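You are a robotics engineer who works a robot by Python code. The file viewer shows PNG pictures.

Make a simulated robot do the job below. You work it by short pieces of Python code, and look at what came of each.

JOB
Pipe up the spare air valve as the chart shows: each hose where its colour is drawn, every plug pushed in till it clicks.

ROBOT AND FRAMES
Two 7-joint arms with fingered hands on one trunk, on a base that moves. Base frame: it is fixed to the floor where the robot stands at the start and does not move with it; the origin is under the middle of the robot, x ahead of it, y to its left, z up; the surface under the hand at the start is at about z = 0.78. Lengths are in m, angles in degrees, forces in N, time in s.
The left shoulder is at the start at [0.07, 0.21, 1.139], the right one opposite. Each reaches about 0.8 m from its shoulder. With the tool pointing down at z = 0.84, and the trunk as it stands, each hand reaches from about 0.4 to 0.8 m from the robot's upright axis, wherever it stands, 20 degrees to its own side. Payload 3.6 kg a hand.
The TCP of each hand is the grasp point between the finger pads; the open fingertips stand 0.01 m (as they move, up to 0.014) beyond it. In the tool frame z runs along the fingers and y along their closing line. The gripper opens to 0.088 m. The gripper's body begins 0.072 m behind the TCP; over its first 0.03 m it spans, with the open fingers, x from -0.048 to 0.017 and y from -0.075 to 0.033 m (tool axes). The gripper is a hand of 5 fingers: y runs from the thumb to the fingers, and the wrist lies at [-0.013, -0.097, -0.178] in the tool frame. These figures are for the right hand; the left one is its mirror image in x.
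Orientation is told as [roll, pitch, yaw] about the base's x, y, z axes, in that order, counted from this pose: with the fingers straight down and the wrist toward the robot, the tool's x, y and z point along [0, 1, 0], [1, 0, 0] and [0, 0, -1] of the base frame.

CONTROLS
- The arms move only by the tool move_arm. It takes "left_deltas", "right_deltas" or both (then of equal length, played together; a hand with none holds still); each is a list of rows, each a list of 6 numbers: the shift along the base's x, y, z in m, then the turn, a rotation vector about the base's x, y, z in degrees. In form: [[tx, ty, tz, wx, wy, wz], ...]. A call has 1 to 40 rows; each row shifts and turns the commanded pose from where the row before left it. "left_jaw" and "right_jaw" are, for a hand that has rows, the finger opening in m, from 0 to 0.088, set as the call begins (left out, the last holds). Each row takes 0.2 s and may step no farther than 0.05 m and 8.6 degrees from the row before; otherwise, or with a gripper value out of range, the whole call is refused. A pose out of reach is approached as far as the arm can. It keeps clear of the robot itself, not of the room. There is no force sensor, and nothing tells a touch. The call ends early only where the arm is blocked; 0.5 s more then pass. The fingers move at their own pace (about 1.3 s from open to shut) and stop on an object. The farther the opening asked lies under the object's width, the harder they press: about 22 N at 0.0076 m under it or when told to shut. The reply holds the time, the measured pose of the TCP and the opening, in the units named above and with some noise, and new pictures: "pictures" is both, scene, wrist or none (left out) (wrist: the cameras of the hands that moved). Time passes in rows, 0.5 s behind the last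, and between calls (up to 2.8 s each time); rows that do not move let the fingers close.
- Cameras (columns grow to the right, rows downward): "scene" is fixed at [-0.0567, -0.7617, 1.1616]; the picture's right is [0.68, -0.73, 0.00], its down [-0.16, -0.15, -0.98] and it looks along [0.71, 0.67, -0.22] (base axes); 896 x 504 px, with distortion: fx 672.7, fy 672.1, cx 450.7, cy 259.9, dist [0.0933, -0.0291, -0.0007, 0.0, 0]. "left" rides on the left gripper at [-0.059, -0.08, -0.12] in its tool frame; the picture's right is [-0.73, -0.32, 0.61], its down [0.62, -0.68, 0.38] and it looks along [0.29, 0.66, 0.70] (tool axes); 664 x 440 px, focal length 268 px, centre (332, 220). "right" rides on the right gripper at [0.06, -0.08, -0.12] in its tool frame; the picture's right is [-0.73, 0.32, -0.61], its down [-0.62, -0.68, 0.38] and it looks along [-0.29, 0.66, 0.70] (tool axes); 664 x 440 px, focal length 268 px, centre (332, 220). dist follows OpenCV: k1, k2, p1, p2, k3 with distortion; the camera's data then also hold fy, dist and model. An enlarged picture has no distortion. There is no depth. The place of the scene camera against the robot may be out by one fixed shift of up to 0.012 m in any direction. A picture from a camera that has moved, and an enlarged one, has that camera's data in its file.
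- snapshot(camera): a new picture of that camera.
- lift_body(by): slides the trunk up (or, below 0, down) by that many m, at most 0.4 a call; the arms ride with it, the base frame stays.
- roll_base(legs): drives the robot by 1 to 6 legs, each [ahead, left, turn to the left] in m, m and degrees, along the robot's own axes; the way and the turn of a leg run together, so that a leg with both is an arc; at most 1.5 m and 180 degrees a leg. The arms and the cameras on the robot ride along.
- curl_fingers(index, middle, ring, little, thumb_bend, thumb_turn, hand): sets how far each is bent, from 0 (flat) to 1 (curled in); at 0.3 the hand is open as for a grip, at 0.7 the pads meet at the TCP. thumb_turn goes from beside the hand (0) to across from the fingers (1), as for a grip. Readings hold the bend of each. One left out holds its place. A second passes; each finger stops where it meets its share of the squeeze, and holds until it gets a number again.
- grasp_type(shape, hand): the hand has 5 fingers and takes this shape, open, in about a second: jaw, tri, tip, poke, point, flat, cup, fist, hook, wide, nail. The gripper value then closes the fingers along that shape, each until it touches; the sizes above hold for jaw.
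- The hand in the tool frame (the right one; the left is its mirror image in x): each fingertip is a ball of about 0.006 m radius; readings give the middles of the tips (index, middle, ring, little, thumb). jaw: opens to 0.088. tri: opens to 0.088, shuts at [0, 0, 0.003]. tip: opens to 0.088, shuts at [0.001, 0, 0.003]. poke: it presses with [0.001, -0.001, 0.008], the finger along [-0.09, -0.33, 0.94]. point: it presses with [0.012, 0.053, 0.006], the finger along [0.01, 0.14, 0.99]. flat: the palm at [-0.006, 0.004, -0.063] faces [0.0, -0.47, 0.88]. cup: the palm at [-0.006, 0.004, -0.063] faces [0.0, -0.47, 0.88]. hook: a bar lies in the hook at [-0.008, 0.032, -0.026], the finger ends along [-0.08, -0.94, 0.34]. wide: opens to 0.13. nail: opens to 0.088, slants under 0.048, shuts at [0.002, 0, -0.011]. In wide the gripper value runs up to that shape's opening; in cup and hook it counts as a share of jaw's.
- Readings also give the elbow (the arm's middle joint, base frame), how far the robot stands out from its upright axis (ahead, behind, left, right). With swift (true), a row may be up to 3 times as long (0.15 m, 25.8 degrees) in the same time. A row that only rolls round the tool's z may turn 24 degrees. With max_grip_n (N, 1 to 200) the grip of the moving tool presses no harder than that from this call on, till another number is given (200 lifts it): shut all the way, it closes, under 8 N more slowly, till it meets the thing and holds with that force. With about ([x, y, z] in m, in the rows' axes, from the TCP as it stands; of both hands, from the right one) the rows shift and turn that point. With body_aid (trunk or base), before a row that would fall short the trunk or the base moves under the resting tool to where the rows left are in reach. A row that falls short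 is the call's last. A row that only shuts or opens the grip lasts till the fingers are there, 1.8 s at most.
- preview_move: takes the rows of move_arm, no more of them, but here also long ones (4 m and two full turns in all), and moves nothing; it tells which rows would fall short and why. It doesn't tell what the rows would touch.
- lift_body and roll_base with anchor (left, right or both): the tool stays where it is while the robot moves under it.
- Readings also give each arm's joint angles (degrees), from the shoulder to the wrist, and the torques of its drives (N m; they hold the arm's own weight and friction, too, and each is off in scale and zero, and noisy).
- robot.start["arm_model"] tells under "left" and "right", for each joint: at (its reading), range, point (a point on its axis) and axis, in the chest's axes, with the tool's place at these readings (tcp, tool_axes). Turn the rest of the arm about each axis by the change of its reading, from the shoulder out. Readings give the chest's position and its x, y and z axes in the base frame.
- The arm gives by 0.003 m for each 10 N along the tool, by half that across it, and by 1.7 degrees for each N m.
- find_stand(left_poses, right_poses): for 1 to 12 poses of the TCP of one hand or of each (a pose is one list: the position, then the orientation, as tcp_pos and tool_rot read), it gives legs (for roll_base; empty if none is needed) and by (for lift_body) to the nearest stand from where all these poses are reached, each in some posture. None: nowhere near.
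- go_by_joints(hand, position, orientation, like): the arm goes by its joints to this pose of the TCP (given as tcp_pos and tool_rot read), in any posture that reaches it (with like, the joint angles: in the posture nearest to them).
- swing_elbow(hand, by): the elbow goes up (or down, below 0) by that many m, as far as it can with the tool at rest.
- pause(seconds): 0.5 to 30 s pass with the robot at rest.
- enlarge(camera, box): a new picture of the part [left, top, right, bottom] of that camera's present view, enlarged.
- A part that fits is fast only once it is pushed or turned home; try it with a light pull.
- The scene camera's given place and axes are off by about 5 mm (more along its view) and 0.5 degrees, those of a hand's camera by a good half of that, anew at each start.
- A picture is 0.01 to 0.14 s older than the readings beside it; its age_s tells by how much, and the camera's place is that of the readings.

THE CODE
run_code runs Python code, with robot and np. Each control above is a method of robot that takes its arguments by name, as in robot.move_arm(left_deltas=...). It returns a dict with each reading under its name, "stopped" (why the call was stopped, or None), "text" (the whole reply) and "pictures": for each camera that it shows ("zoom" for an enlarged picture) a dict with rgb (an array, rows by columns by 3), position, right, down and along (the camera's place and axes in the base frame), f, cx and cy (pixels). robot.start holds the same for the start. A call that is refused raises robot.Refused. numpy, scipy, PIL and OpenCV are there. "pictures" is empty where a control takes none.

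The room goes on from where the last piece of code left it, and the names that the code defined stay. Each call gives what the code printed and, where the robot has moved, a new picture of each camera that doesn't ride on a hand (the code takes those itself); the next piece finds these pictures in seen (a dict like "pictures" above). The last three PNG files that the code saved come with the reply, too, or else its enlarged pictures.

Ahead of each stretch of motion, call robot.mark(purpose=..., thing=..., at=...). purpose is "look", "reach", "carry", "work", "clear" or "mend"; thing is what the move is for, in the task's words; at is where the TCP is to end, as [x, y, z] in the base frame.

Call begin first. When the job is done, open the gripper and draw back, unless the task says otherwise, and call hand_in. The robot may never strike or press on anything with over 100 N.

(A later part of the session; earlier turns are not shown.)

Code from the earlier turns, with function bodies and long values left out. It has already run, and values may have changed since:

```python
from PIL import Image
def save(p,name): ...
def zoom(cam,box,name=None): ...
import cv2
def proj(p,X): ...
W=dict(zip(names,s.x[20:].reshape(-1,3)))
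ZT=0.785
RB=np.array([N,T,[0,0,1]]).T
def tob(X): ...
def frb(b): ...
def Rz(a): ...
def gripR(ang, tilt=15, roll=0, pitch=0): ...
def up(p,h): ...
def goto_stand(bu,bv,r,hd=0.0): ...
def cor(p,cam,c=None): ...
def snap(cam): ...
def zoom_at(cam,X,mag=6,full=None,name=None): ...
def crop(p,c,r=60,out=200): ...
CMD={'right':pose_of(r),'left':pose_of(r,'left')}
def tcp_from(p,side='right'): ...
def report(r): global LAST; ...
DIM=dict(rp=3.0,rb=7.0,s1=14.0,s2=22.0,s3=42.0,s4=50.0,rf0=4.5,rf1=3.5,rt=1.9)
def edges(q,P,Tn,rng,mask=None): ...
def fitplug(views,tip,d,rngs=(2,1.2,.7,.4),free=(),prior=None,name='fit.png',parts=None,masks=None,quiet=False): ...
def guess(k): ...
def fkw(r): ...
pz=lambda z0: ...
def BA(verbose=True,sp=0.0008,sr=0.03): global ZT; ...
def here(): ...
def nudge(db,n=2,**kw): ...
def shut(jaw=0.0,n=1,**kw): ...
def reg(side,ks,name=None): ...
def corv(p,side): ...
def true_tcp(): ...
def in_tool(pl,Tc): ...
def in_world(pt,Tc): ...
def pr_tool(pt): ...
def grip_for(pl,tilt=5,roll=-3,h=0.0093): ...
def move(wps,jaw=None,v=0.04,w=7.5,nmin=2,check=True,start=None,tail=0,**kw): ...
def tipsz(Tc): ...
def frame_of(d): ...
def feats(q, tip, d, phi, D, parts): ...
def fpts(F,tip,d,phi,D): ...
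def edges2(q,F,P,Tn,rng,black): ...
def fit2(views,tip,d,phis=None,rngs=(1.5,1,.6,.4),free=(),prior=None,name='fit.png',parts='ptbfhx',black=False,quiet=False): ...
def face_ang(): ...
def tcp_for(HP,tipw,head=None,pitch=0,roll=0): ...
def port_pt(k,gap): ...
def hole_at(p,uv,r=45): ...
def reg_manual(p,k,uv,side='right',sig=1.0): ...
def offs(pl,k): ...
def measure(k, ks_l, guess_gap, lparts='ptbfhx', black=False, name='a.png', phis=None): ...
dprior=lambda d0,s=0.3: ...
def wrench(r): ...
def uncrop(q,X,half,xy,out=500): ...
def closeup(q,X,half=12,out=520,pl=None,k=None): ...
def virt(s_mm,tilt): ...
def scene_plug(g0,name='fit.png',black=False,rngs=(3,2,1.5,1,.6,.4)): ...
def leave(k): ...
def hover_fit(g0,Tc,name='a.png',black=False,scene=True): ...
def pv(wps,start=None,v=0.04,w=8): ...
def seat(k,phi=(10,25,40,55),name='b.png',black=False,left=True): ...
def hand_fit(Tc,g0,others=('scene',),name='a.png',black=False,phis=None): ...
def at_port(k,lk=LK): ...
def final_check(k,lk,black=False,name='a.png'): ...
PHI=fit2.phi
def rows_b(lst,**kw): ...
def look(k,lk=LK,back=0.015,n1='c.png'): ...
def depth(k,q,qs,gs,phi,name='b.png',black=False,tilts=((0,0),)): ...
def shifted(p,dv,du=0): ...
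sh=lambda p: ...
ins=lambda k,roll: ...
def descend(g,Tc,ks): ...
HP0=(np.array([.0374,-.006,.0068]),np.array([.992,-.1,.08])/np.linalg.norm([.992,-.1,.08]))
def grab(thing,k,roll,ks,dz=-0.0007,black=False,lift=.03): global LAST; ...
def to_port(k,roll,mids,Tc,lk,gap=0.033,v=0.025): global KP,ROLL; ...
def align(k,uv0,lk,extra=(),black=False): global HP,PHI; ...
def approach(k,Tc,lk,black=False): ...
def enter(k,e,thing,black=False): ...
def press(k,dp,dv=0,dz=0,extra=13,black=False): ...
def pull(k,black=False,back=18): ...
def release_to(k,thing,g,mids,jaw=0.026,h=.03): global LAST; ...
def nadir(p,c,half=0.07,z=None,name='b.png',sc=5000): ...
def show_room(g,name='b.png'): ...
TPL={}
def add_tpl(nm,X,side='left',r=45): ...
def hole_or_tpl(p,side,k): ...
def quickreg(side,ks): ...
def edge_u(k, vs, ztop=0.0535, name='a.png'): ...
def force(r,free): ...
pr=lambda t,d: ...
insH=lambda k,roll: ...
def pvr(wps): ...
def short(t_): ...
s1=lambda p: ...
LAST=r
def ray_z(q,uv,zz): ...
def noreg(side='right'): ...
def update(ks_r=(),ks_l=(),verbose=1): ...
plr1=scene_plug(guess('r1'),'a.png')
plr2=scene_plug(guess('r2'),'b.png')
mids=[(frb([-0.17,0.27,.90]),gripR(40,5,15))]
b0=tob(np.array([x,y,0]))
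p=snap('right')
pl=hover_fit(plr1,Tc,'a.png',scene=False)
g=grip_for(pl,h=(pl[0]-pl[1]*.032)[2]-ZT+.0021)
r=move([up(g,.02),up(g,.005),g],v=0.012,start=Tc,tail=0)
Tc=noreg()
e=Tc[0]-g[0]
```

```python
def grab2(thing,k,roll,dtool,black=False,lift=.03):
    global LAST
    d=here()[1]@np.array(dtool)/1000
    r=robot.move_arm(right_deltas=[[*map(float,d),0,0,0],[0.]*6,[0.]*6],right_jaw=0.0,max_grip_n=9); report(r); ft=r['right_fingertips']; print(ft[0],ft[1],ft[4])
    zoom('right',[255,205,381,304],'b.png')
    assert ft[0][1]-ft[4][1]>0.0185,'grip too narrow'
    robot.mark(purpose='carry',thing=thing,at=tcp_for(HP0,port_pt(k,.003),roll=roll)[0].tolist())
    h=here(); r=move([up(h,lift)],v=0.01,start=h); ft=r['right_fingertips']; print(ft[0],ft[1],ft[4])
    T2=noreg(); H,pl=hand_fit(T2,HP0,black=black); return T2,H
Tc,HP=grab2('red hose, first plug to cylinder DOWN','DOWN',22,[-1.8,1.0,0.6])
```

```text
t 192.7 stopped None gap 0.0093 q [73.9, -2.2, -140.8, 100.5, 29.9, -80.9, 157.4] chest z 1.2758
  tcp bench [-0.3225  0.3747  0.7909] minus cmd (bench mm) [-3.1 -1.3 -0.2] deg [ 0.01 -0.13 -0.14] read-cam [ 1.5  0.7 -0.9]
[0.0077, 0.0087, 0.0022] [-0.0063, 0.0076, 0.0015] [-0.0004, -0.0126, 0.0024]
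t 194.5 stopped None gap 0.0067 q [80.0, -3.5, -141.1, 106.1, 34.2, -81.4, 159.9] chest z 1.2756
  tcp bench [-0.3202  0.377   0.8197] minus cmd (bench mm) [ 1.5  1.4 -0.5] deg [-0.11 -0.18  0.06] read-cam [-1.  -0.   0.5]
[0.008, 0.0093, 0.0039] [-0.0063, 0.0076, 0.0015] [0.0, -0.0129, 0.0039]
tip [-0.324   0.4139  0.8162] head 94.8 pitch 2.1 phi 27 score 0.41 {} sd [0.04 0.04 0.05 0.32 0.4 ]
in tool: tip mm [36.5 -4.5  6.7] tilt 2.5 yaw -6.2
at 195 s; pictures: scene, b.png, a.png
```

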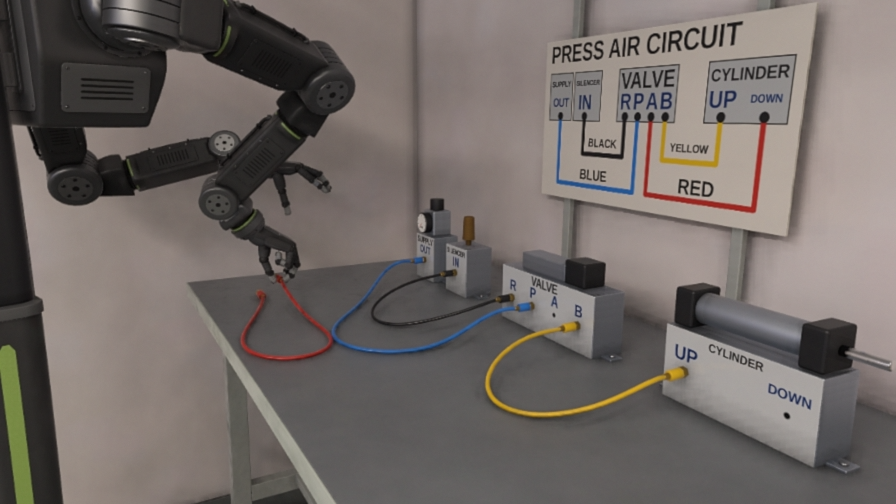

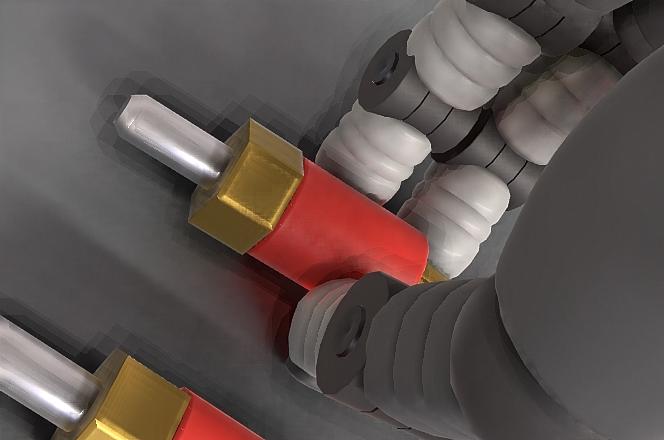

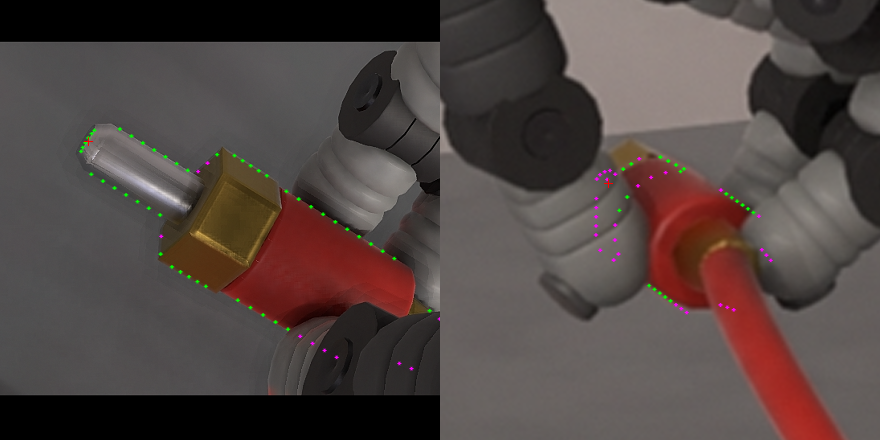

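```python
BV=-0.17; dv=BV-b0[1]
s1=(frb([-0.265,0.24,.885]),gripR(62,5,5))
hv=shifted(tcp_for(HP,port_pt('DOWN',.033),pitch=.5,roll=24),dv); vv=tob(hv[0])[1]
cs=[(frb([-0.25,0.6*vv+0.4*0.24,.885]),gripR(35,5,12)),(frb([-0.17,vv+.005,.86]),gripR(10,5,22))]
t_=pv([s1]+cs+[hv,shifted(tcp_for(HP,port_pt('DOWN',-.03),pitch=.5,roll=24),dv)],Tc); print(t_)
assert 'every row' in t_
r=move([s1],v=0.028,w=7,start=Tc); print(r['right_fingertips'],r['stands out'])
```

```text
every row is in reach
t 196.6 stopped None gap 0.0036 q [93.9, 24.2, -141.2, 124.2, 43.1, -77.1, 166.0] chest z 1.2772
  tcp bench [-0.2629  0.2399  0.8862] minus cmd (bench mm) [ 2.1 -0.1  1.2] deg [0.26 0.18 0.31] read-cam [ 0.3 -0.1 -0.6]
[[0.0084, 0.0084, 0.0047], [-0.0074, 0.0063, 0.004], [-0.0207, -0.0027, -0.0555], [-0.0315, -0.0047, -0.058], [-0.0016, -0.013, 0.0036]] [0.567, 0.267, 0.42, 0.392]
at 197 s; pictures: scene
```

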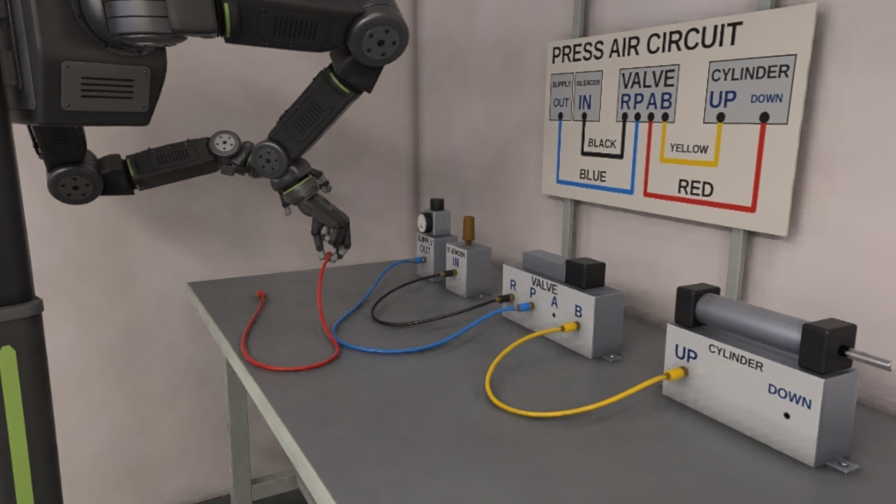

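```python
LAST=goto_stand(-0.68,BV,LAST); print(LAST['stopped'],LAST['robot x, y, heading'],tob(np.array([*LAST['robot x, y, heading'][:2],0])),LAST['right_fingertips'])
CMD['right']=here(); print(tob(CMD['right'][0]))
zoom('right',[255,205,381,304],'a.png'); save(snap('left'),'b.png')
```

```text
None [0.157, -0.0466, -0.6] [-0.6837 -0.1861  0.    ] [[0.0084, 0.0084, 0.0047], [-0.0074, 0.0063, 0.004], [-0.0207, -0.0027, -0.0555], [-0.0315, -0.0047, -0.058], [-0.0016, -0.013, 0.0036]]
[-0.2644 -0.2073  0.8854]
at 199 s; pictures: scene, a.png, b.png
```

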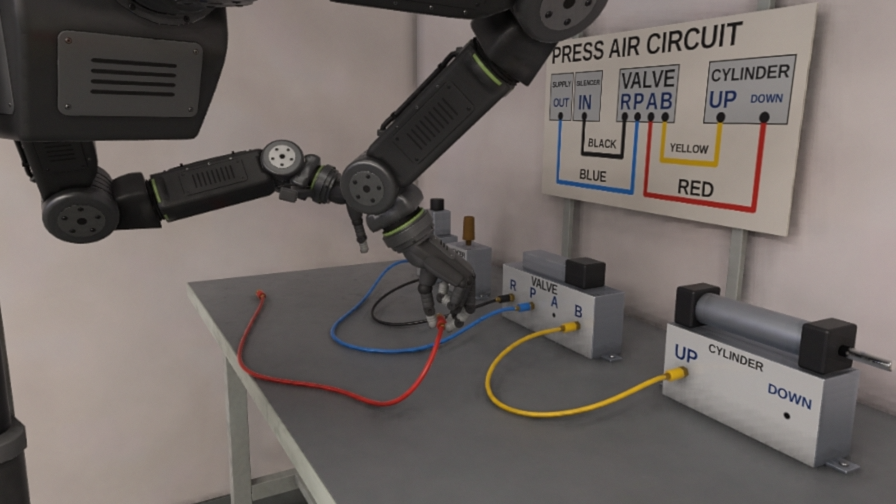

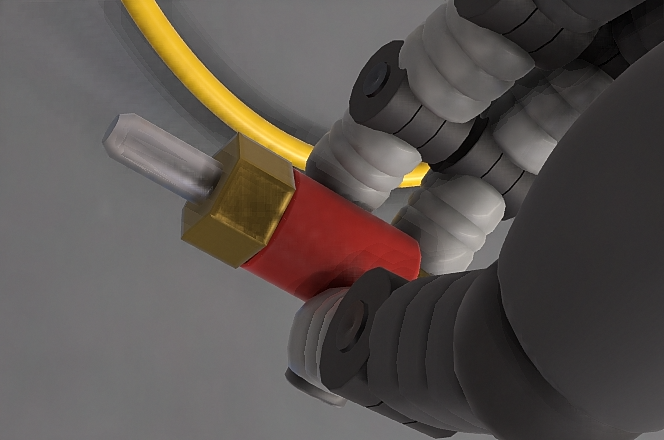

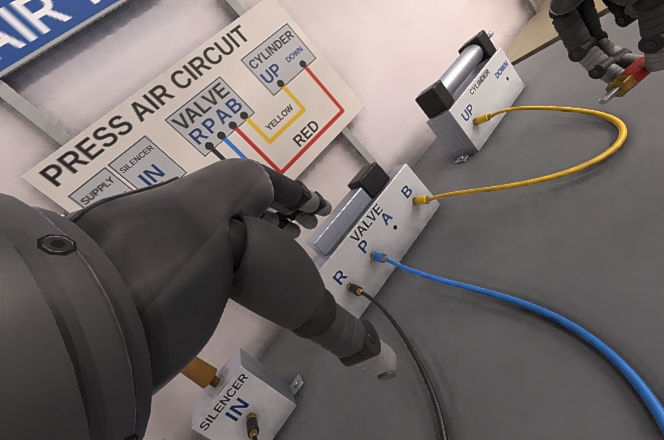

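```python
quickreg('left',['A','DOWN'])
Tc=noreg(); HP,pl=hand_fit(Tc,HP,others=('scene',),name='d.png')
mids=[(frb([-0.265,-0.39,.88]),gripR(38,5,12)),(frb([-0.18,-0.505,.855]),gripR(8,5,22))]
zh,uv=to_port('DOWN',24,mids,Tc,['A','DOWN'],v=0.026)
```

```text
left reg mm [-1.3 -0.3  0.9] max res px 0.1
tip [-0.2521 -0.172   0.8808] head 69.1 pitch 2.3 phi 26 score 0.38 {} sd [0.03 0.03 0.05 0.23 0.48]
in tool: tip mm [36.1 -5.4  8.1] tilt 3.3 yaw -7.3
every row is in reach
t 204.8 stopped None gap 0.0009 q [71.9, 57.9, -113.2, 61.8, 86.2, -57.8, 126.6] chest z 1.2796
  tcp bench [-0.0661 -0.5079  0.8309] minus cmd (bench mm) [ 2.1 -1.2  0.3] deg [-0.22 -0.36  0.18] read-cam [-0.2  0.1 -0.4]
[[0.0087, 0.0063, 0.0041], [-0.0083, 0.0062, 0.0038], [-0.0207, -0.0027, -0.0555], [-0.0315, -0.0047, -0.058], [-0.0016, -0.013, 0.0036]]
left reg mm [0.5 0.9 0.3] max res px 0.1
predicted [332.3531 218.7533]
at 206 s; pictures: scene, b.png, c.png, a.png
```

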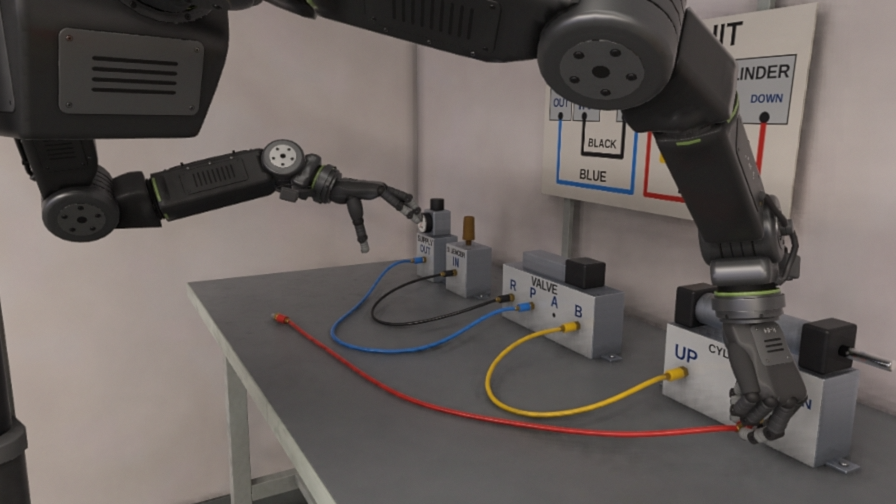

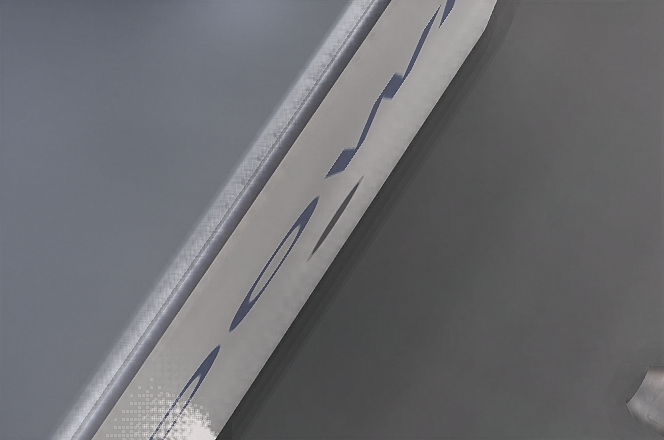

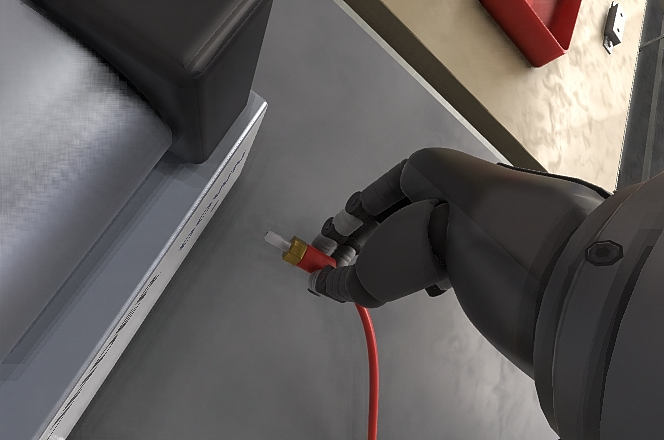

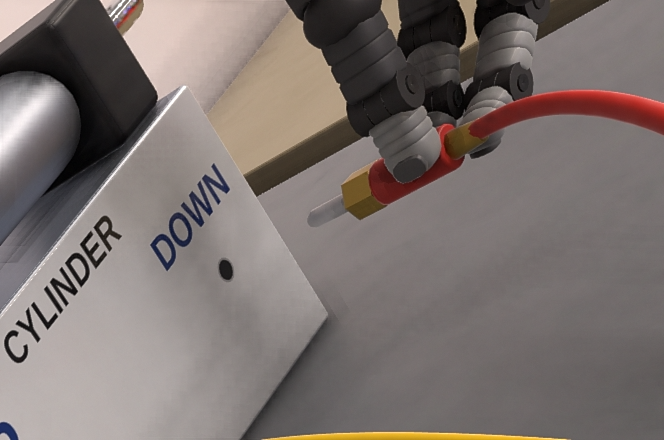

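```python
Tc=align('DOWN',(335.6,218.5),['A','DOWN'])
add_tpl('tC',W['DOWN']+RB@np.array([0,0.068,0.040]),r=40)
Image.fromarray(TPL['tC'][1]).resize((320,320)).save('b.png')
LK=['A','tC']; print(LAST['right_joint torques'])
```

```text
hole DOWN [335.2309 218.9136] 353
left A [-1.6 -3.2] 449
left DOWN [-1.2 -3.7] 220
tip [-0.0275 -0.5035  0.8267] head 0.3 pitch -1.3 phi 53 score 0.47 {} sd [0.02 0.02 0.02 0.1  0.09]
in tool: tip mm [37.5 -7.   8.1] tilt 5.2 yaw -6.4
tip from hole (mm) u -29.2 v 0.1 z 0.9; head 0.1 pitch -1.3
[11.25, 4.47, 3.91, -1.37, -0.18, -0.05, -0.09]
at 209 s; pictures: portsl.png, c.png, b.png
```

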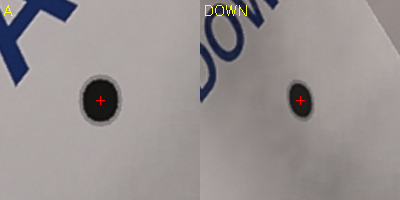

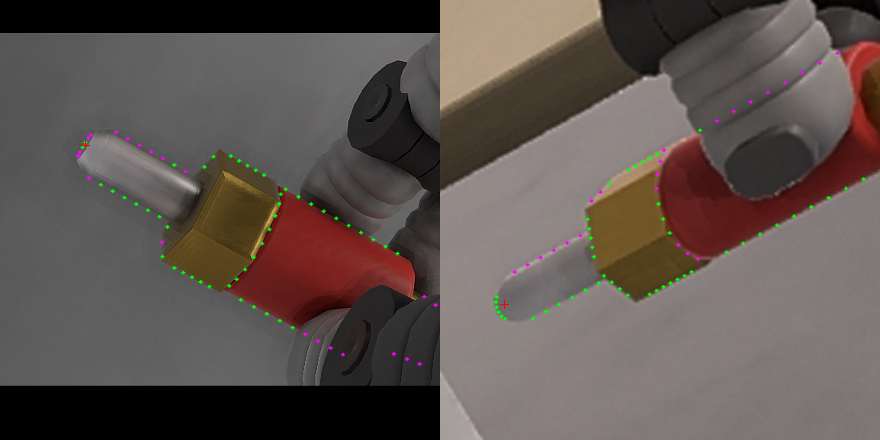

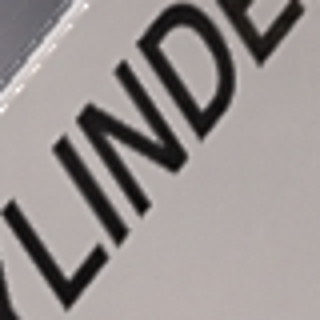

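```python
pl,e=approach('DOWN',Tc,LK); free=list(LAST['right_joint torques'])
```

```text
t 210.8 stopped None gap 0.0005 q [70.0, 53.5, -111.1, 53.0, 88.9, -57.2, 122.0] chest z 1.2796
  tcp bench [-0.0428 -0.5069  0.8293] minus cmd (bench mm) [-2.8  1.1  0.7] deg [0.26 0.48 0.02] read-cam [ 0.9  0.4 -1.1]
[10.9, 3.75, 3.7, -2.14, -0.21, 0.03, -0.03]
left reg mm [0.5 0.9 0.2] max res px 0.1
by readings: tip from hole (mm) u -5.3 v 1.6 z -0.4; head 0.0 pitch 0.0
by pictures: tip from hole (mm) u -4.2 v 2.7 z 0.1; head 0.8 pitch 0.5
at 211 s; pictures: scene, a.png, b.png
```

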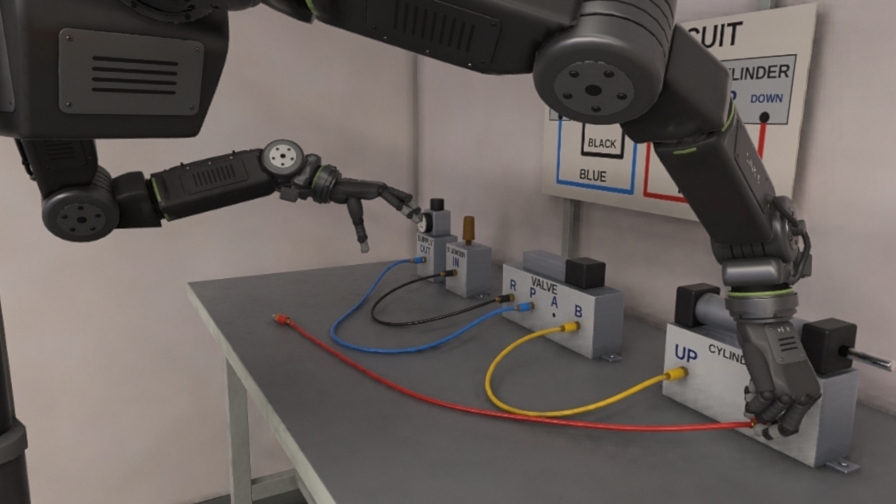

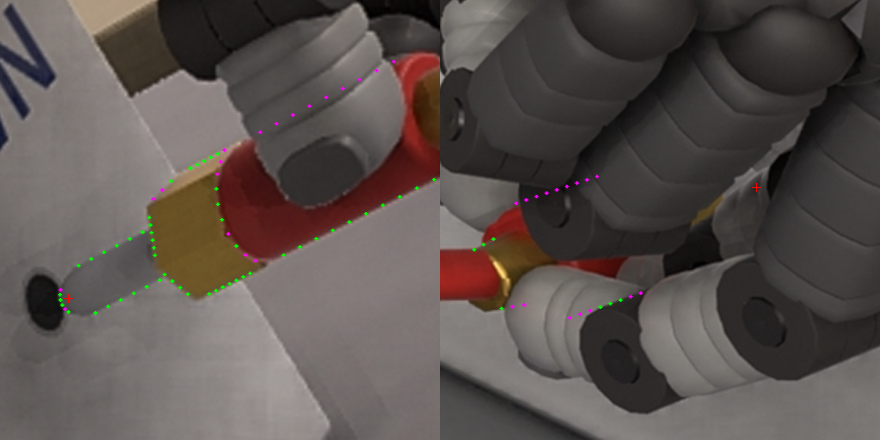

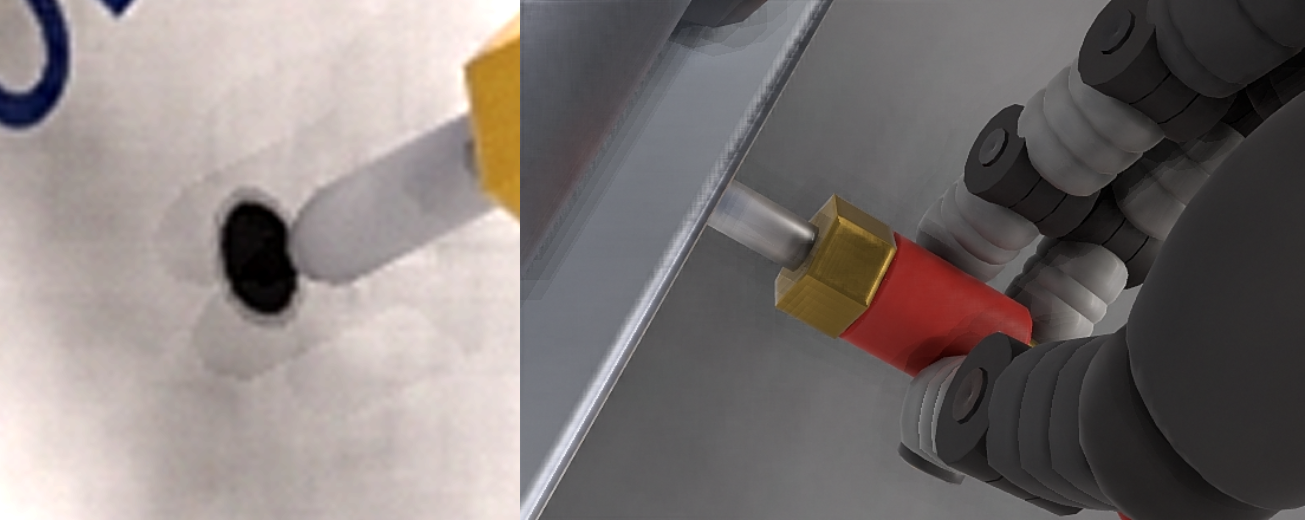

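```python
Te=edge_u('DOWN',[-0.012,-0.006,0,0.006,0.012],name='a.png')
H2,_=hand_fit(Te,HP,others=(),name='c.png')
pe=in_world(H2,Te); ee=offs(pe,'DOWN'); pe=in_world(HP,Te); ee2=offs(pe,'DOWN')
los=(W['DOWN']-np.array(snap('left')['position']))@RB; los/=np.linalg.norm(los); print(los)
for u_ in (ee[0],ee2[0]): print(np.round(np.array(e[:3])+los*(u_-e[0])/los[0],1))
```

```text
edge [-1.35 -1.35 -1.3  -1.35 -1.3 ] -> camera is really 1.35 mm farther in than stated
tip [-0.0046 -0.5028  0.8243] head -0.1 pitch -0.0 phi 55 score 0.55 {} sd [0.07 0.03 0.33 0.11 0.49]
in tool: tip mm [35.8 -5.8  9.6] tilt 5.2 yaw -6.2
tip from hole (mm) u -6.2 v 0.8 z -1.5; head -0.2 pitch -0.0
tip from hole (mm) u -4.5 v 1.1 z 0.4; head 0.0 pitch 0.0
[ 0.5122 -0.8153 -0.2699]
[-6.2  5.9  1.1]
[-4.5  3.2  0.2]
at 211 s; pictures: a.png, c.png
```

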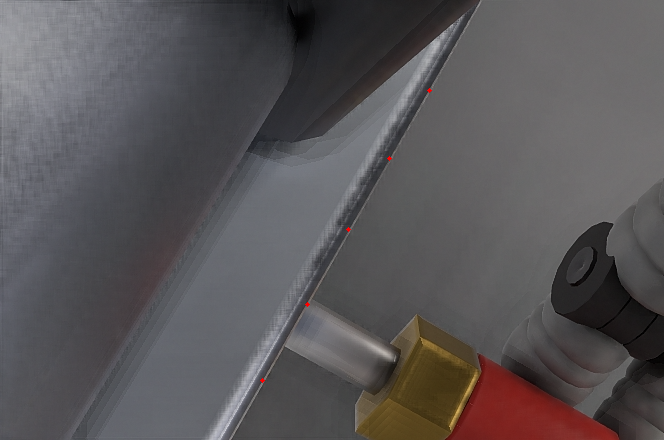

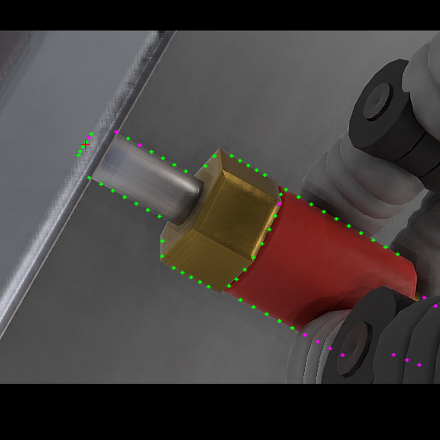

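```python
p0=in_world(HP,Te); X=p0[0]-p0[1]*.016
zr=zoom_at('right',X,6); qr=cor(zr,'right'); qr['position']=qr['position']+(Te[0]-tcp_from(zr)[0])
ql=corv(zoom_at('left',X,6),'left')
pr=lambda t,d:list((t-p0[0])/.004)+list((d-p0[1])/.03)
pa=fit2([qr],*p0,phis=[PHI],prior=pr,parts=['bfhx'],name='a.png'); offs(pa,'DOWN'); pr_tool(in_tool(pa,Te))
pb=fit2([ql],*p0,phis=[PHI],prior=pr,parts=['ptbfhx'],rngs=(2.5,1.5,1,.6,.4),name='b.png'); offs(pb,'DOWN')
pc=fit2([qr,ql],*p0,phis=[PHI],prior=pr,parts=['bfhx','ptbfhx'],rngs=(2.5,1.5,1,.6,.4),name='c.png'); offs(pc,'DOWN'); pr_tool(in_tool(pc,Te))
print(tob(np.array(LAST['right_tcp_pos'])),tob(tcp_from(zr)[0]),tob(Te[0]))
```

```text
tip [-0.0033 -0.5027  0.8246] head 0.1 pitch 0.1 phi 55 score 0.51 {} sd [0.13 0.03 0.48 0.16 0.47]
tip from hole (mm) u -4.9 v 0.9 z -1.2; head -0.0 pitch 0.1
in tool: tip mm [37.1 -6.1  9.4] tilt 5.1 yaw -6.4
tip [ 0.0023 -0.5085  0.8234] head 2.3 pitch 1.2 phi 55 score 0.46 {} sd [0.31 1.35 0.4  0.22 0.1 ]
tip from hole (mm) u 0.7 v -4.9 z -2.4; head 2.2 pitch 1.2
tip [-0.0017 -0.5026  0.8253] head 0.3 pitch 0.3 phi 54 score 0.46 {} sd [0.03 0.03 0.02 0.13 0.09]
tip from hole (mm) u -3.3 v 1.0 z -0.5; head 0.1 pitch 0.3
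in tool: tip mm [38.6 -6.7  9. ] tilt 5.0 yaw -6.7
[-0.0421 -0.5062  0.8282] [-0.0429 -0.5069  0.8293] [-0.0415 -0.5069  0.8293]
at 211 s; pictures: a.png, b.png, c.png
```

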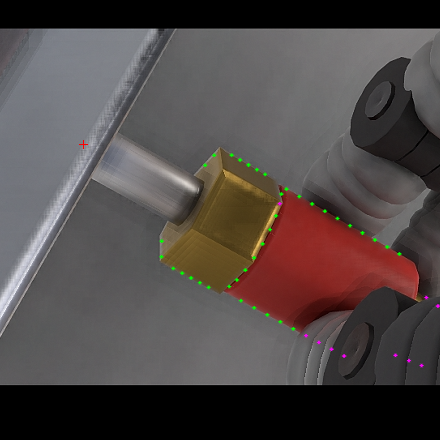

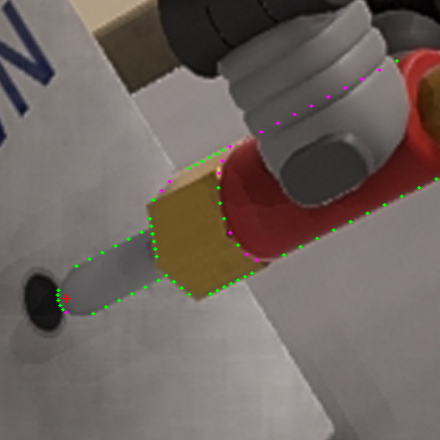

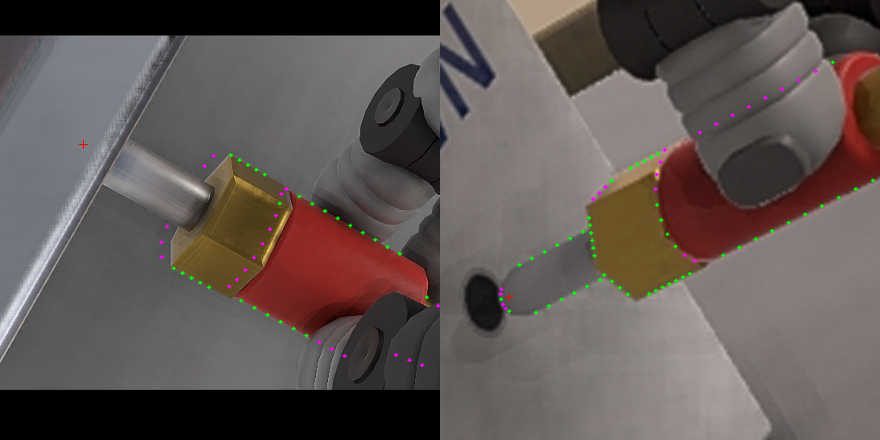

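```python
zs=zoom_at('scene',port_pt('DOWN',.004),8); qs=cor(zs,'scene')
sc=qs['f']/((W['DOWN']-qs['position'])@qs['along'])/1000; c=proj(qs,W['DOWN']); R_=sc*16
im=crop(zs,c,R_,700); im=np.clip(im.astype(float)*1.8,0,255).astype(np.uint8); im2=im.copy(); k_=350/R_
ax=RB@Rz(face_ang())@np.array([1.,0,0]); tt=np.cross([0,0,1.],ax)
def ring(C,r,col):
    a=np.linspace(0,2*np.pi,40); P=C+r*(np.cos(a)[:,None]*tt+np.sin(a)[:,None]*np.array([0,0,1.])); uv_=(proj(qs,P)-c)*k_+350; cv2.polylines(im2,[uv_.astype(np.int32)],True,col,1)
ring(W['DOWN'],.0035,(255,255,0))
for (u_,v_,z_),col in (((-3.3,1.3,-.4),(0,255,0)),((-4.7,3.5,.3),(255,0,0))):
    for back,rr in ((0,2),(1.5,3),(14,3)): ring(W['DOWN']+(ax*(u_-back)+tt*v_+np.array([0,0,z_]))/1000,rr/1000,col)
Image.fromarray(np.hstack([im,im2])).save('a.png')
```

```text
at 211 s; pictures: a.png
```

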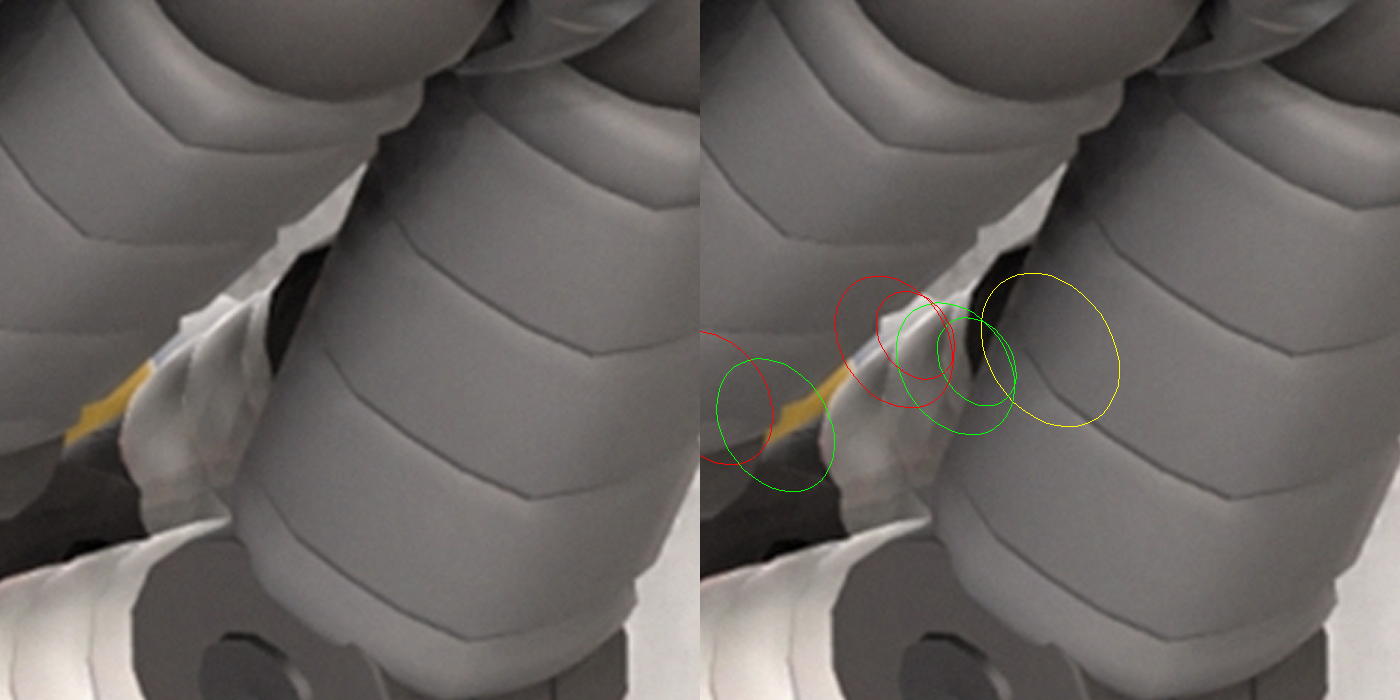

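```python
def overlay(q,cands,X,rad,size=600,gain=1.5,rings=((42,7.2),(42,3.6),(49.6,3.0))):
    sc=q['f']/((X-q['position'])@q['along'])/1000; c=proj(q,X); R_=sc*rad
    im=np.clip(crop(q,c,R_,size).astype(float)*gain,0,255).astype(np.uint8); k_=size/2/R_; a=np.linspace(0,2*np.pi,60)
    for tip,col in cands:
        for back,rr in rings:
            C=tip-ax*back/1000; P=C+rr/1000*(np.cos(a)[:,None]*tt+np.sin(a)[:,None]*np.array([0,0,1.])); uv_=((proj(q,P)-c)*k_+size/2)*16; cv2.polylines(im,[uv_.astype(np.int32)],True,col,1,cv2.LINE_AA,4)
    return im
pt=lambda k,u,v,z: W[k]+(ax*u+tt*v+np.array([0,0,z]))/1000
X=pt('DOWN',-50,2,0); qs=cor(zoom_at('scene',X,8),'scene'); ql=corv(zoom_at('left',X,6),'left')
cands=[(pt('DOWN',-3.3,1.3,-.4),(0,255,0)),(pt('DOWN',-4.7,3.5,.3),(0,120,255))]
print(DIM)
Image.fromarray(np.hstack([overlay(qs,[],X,14),overlay(qs,cands,X,14),overlay(ql,cands,X,14,gain=1.2)])).save('a.png')
```

```text
{'rp': 3.0, 'rb': 6.95, 's1': 14.05, 's2': 21.9, 's3': 42.0, 's4': 49.6, 'rf0': 4.38, 'rf1': 3.45, 'rt': 1.7, 'rh': 7.45}
at 211 s; pictures: a.png
```

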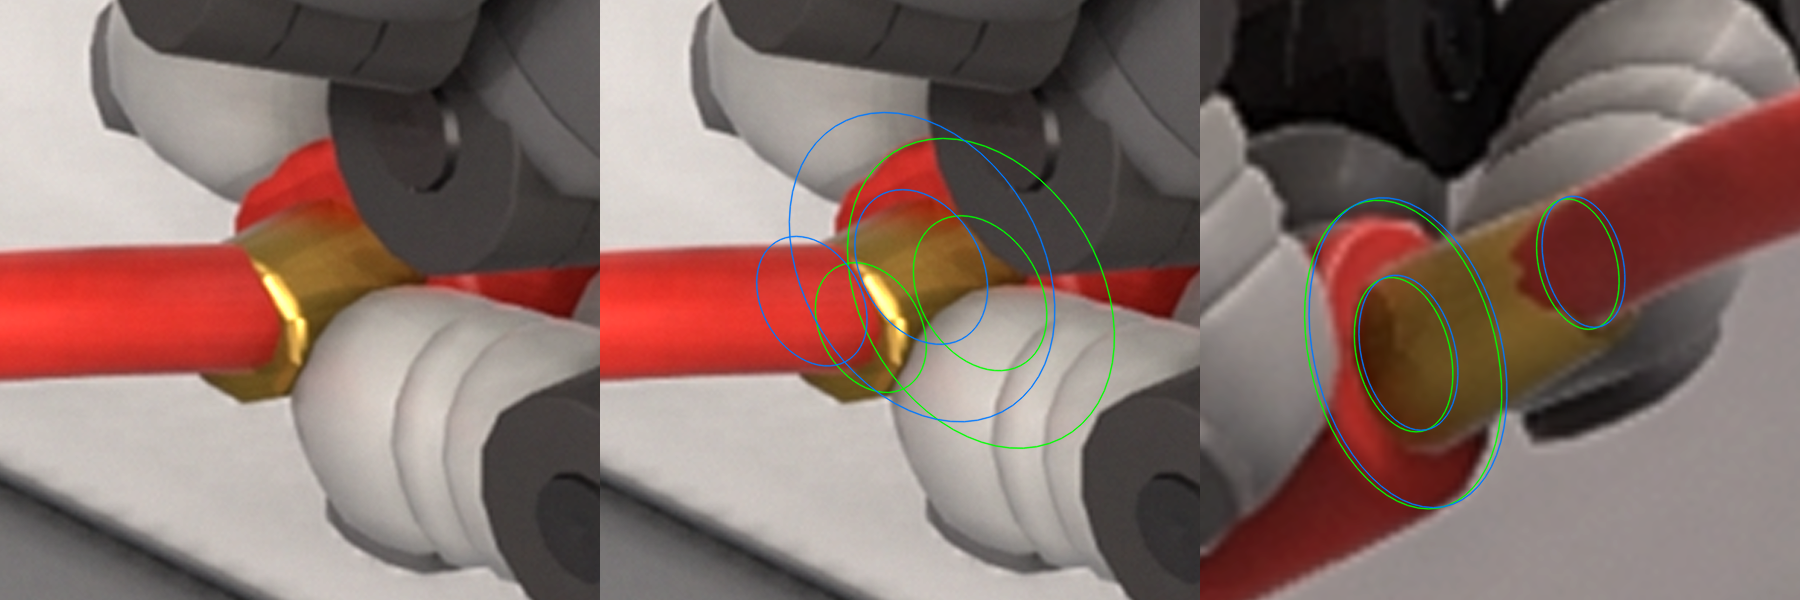

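```python
dp=enter('DOWN',[-3.9,2.0,-0.3],'red hose plug into cylinder DOWN'); force(LAST,free)
```

```text
t 212.6 stopped None gap 0.0006 q [69.2, 51.5, -109.9, 48.3, 90.4, -57.8, 118.8] chest z 1.2797
  tcp bench [-0.0346 -0.5086  0.8293] minus cmd (bench mm) [-5.   1.4  0.4] deg [0.35 0.52 0.08] read-cam [ 0.8 -0.5  1.3]
  read moved [ 8.4 -2.6  2.4] asked [10.4 -2.   0.3] torques [12.9, 3.5, 4.12, -2.51, -0.28, 0.63, 0.02] tips [[0.0087, 0.0063, 0.0041], [-0.0067, 0.0063, 0.004]] [-0.0016, -0.013, 0.0036]
left reg mm [0.5 0.9 0.1] max res px 0.1
tip from hole (mm) u 3.6 v 0.2 z 0.1; head 1.0 pitch -0.8
   phi 53 points 69
in tool: tip mm [37.9 -7.3  9.7] tilt 6.3 yaw -6.9
force only [2.8 0.2 0.7] res [ 0.44  0.05 -0.38  0.03  0.04  0.05 -0.03]
with moment [ 2.58  0.04  0.84  0.06 -0.06  0.04]
at 213 s; pictures: scene, c.png, b.png
```

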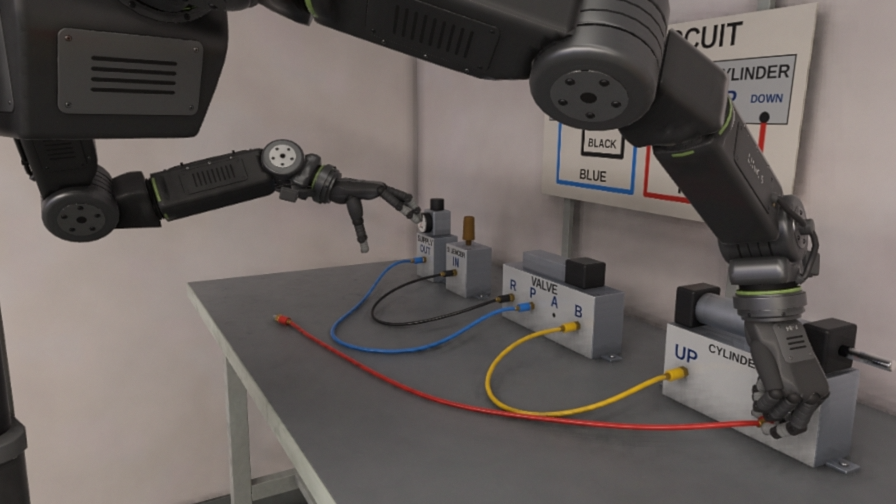

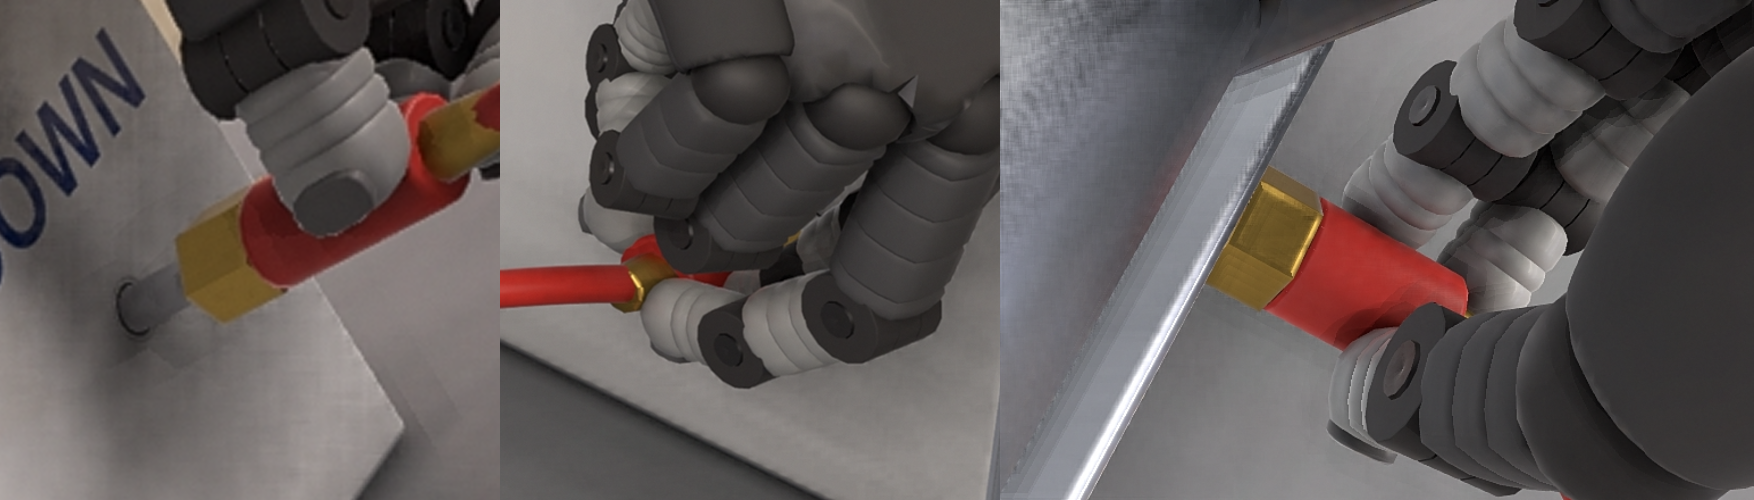

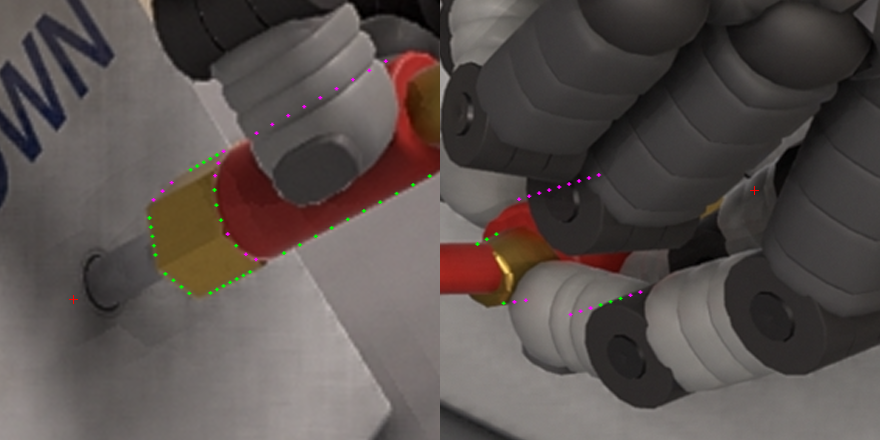

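```python
dp,H=press('DOWN',dp,dv=0.8,dz=0.3,extra=12.5); force(LAST,free)
```

```text
t 215.3 stopped None gap 0.0 q [67.0, 44.9, -106.9, 33.9, 94.0, -59.7, 110.6] chest z 1.2796
  tcp bench [-0.0125 -0.512   0.8341] minus cmd (bench mm) [-5.7 -3.5  4.9] deg [-0.09  0.28 -0.35] read-cam [0.8 0.  0.2]
  read moved [22.  -3.   3.7] asked [22.9  1.4  0.3] torques [13.28, -2.23, 4.32, 0.49, 1.01, 2.4, 0.05] tips [[0.0086, 0.0, 0.0019], [-0.0072, 0.0052, 0.0043]] [-0.0069, -0.0064, 0.0009]
left reg mm [-0.9  1.3  1. ] max res px 0.1
tip from hole (mm) u 13.8 v 0.5 z 0.9; head 0.6 pitch 3.7
   phi 59 points 74
in tool: tip mm [25.5 -8.  13. ] tilt 2.5 yaw -8.7
force only [10.5  6.5 -9.1] res [ 1.26  0.33 -1.47  0.18  0.24  0.14 -0.06]
with moment [ 9.5   6.11 -8.71  0.18 -0.22  0.1 ]
at 215 s; pictures: scene, c.png, b.png
```

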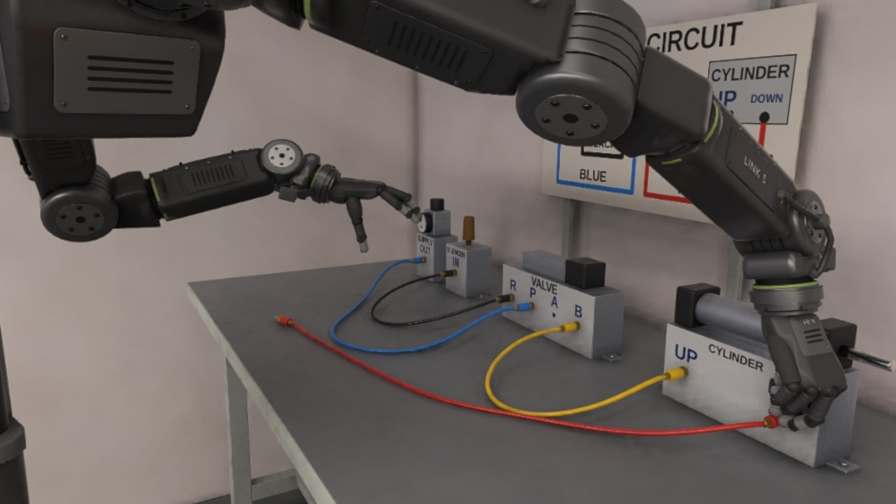

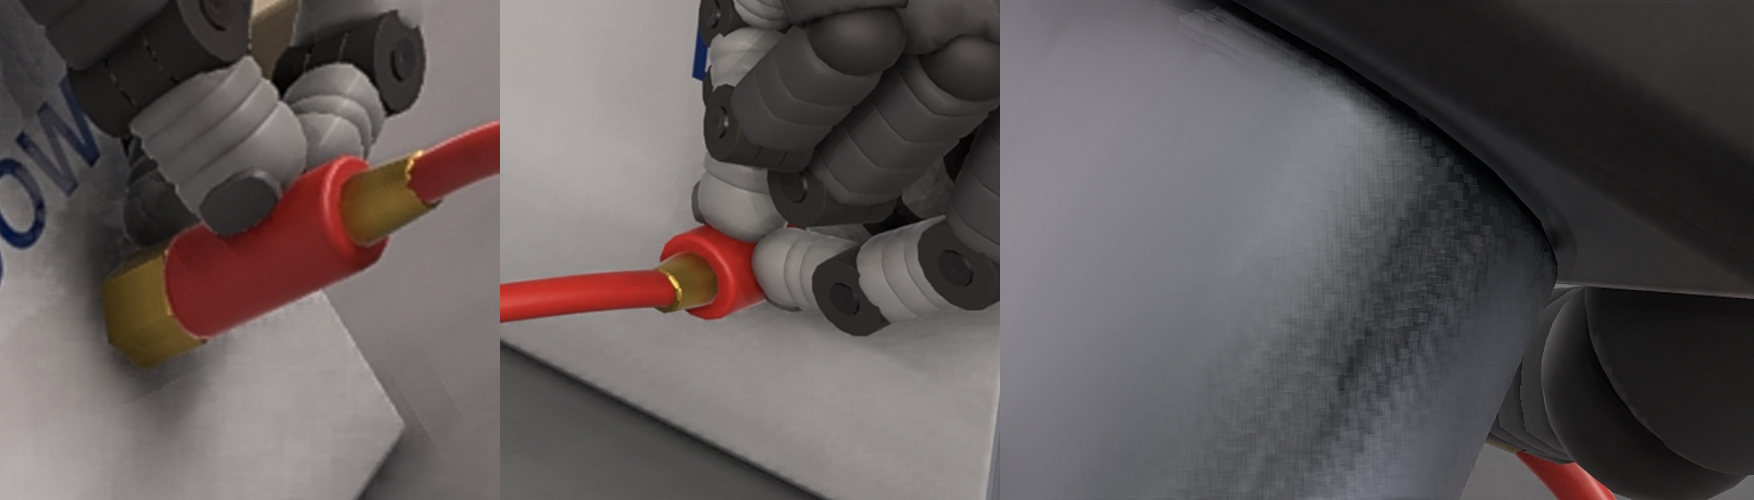

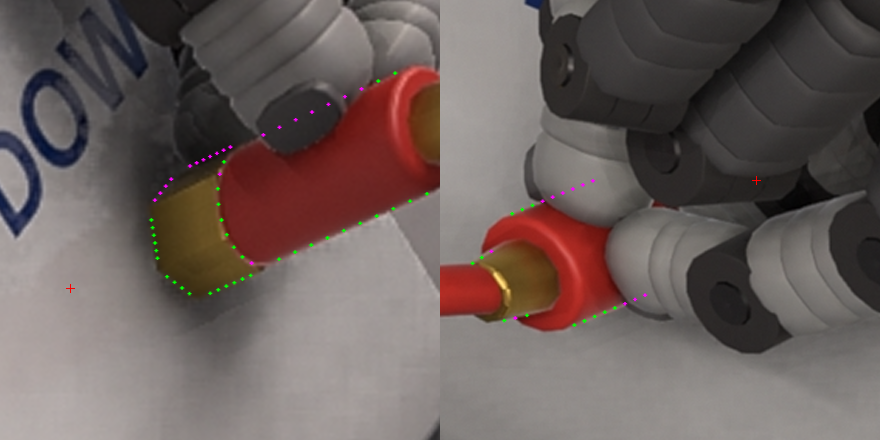

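```python
robot.mark(purpose='mend',thing='red hose plug in cylinder DOWN',at=frb([-0.022,-0.5065,0.827]).tolist())
r=rows_b([[-2,-1,3.5],[-1,0,0],[-4.5,0,0],[-4.5,1,-2.5],[0,0.8,-3.3]],right_jaw=0.023)
quickreg('left',LK); seat('DOWN',name='b.png')
q,qs,zr=look('DOWN',LK); pl,dp=depth('DOWN',q,qs,[12,14],[PHI,PHI+6]); pr_tool(in_tool(pl,here()))
```

```text
t 217.0 stopped None gap 0.0248 q [69.8, 48.4, -112.9, 42.9, 94.6, -56.9, 116.1] chest z 1.2783
  tcp bench [-0.0214 -0.5079  0.8269] minus cmd (bench mm) [-2.7 -0.1 -0. ] deg [ 0.14  0.08 -0.14] read-cam [0.5 0.  0.3]
  read moved [-9.3  4.1 -7.1] asked [-12.    0.8  -2.3] torques [12.0, 3.79, 3.43, -2.12, -0.11, 0.06, -0.14] tips [[0.007, 0.018, 0.0033], [-0.0071, 0.0186, 0.0029]] [0.0001, -0.0187, 0.0021]
left reg mm [-1.  -0.1  0.1] max res px 0.0
DOWN tip from hole (mm) u 13.8 v -0.3 z 0.4; head -1.2 pitch 1.8
left reg mm [-1.  -0.1  0.1] max res px 0.0
tip from hole (mm) u 13.7 v -0.0 z 0.4; head -0.9 pitch 1.9
   phi 59 points 59
in tool: tip mm [35.4 -7.4  6. ] tilt 3.6 yaw -6.3
at 217 s; pictures: scene, c.png, b.png
```

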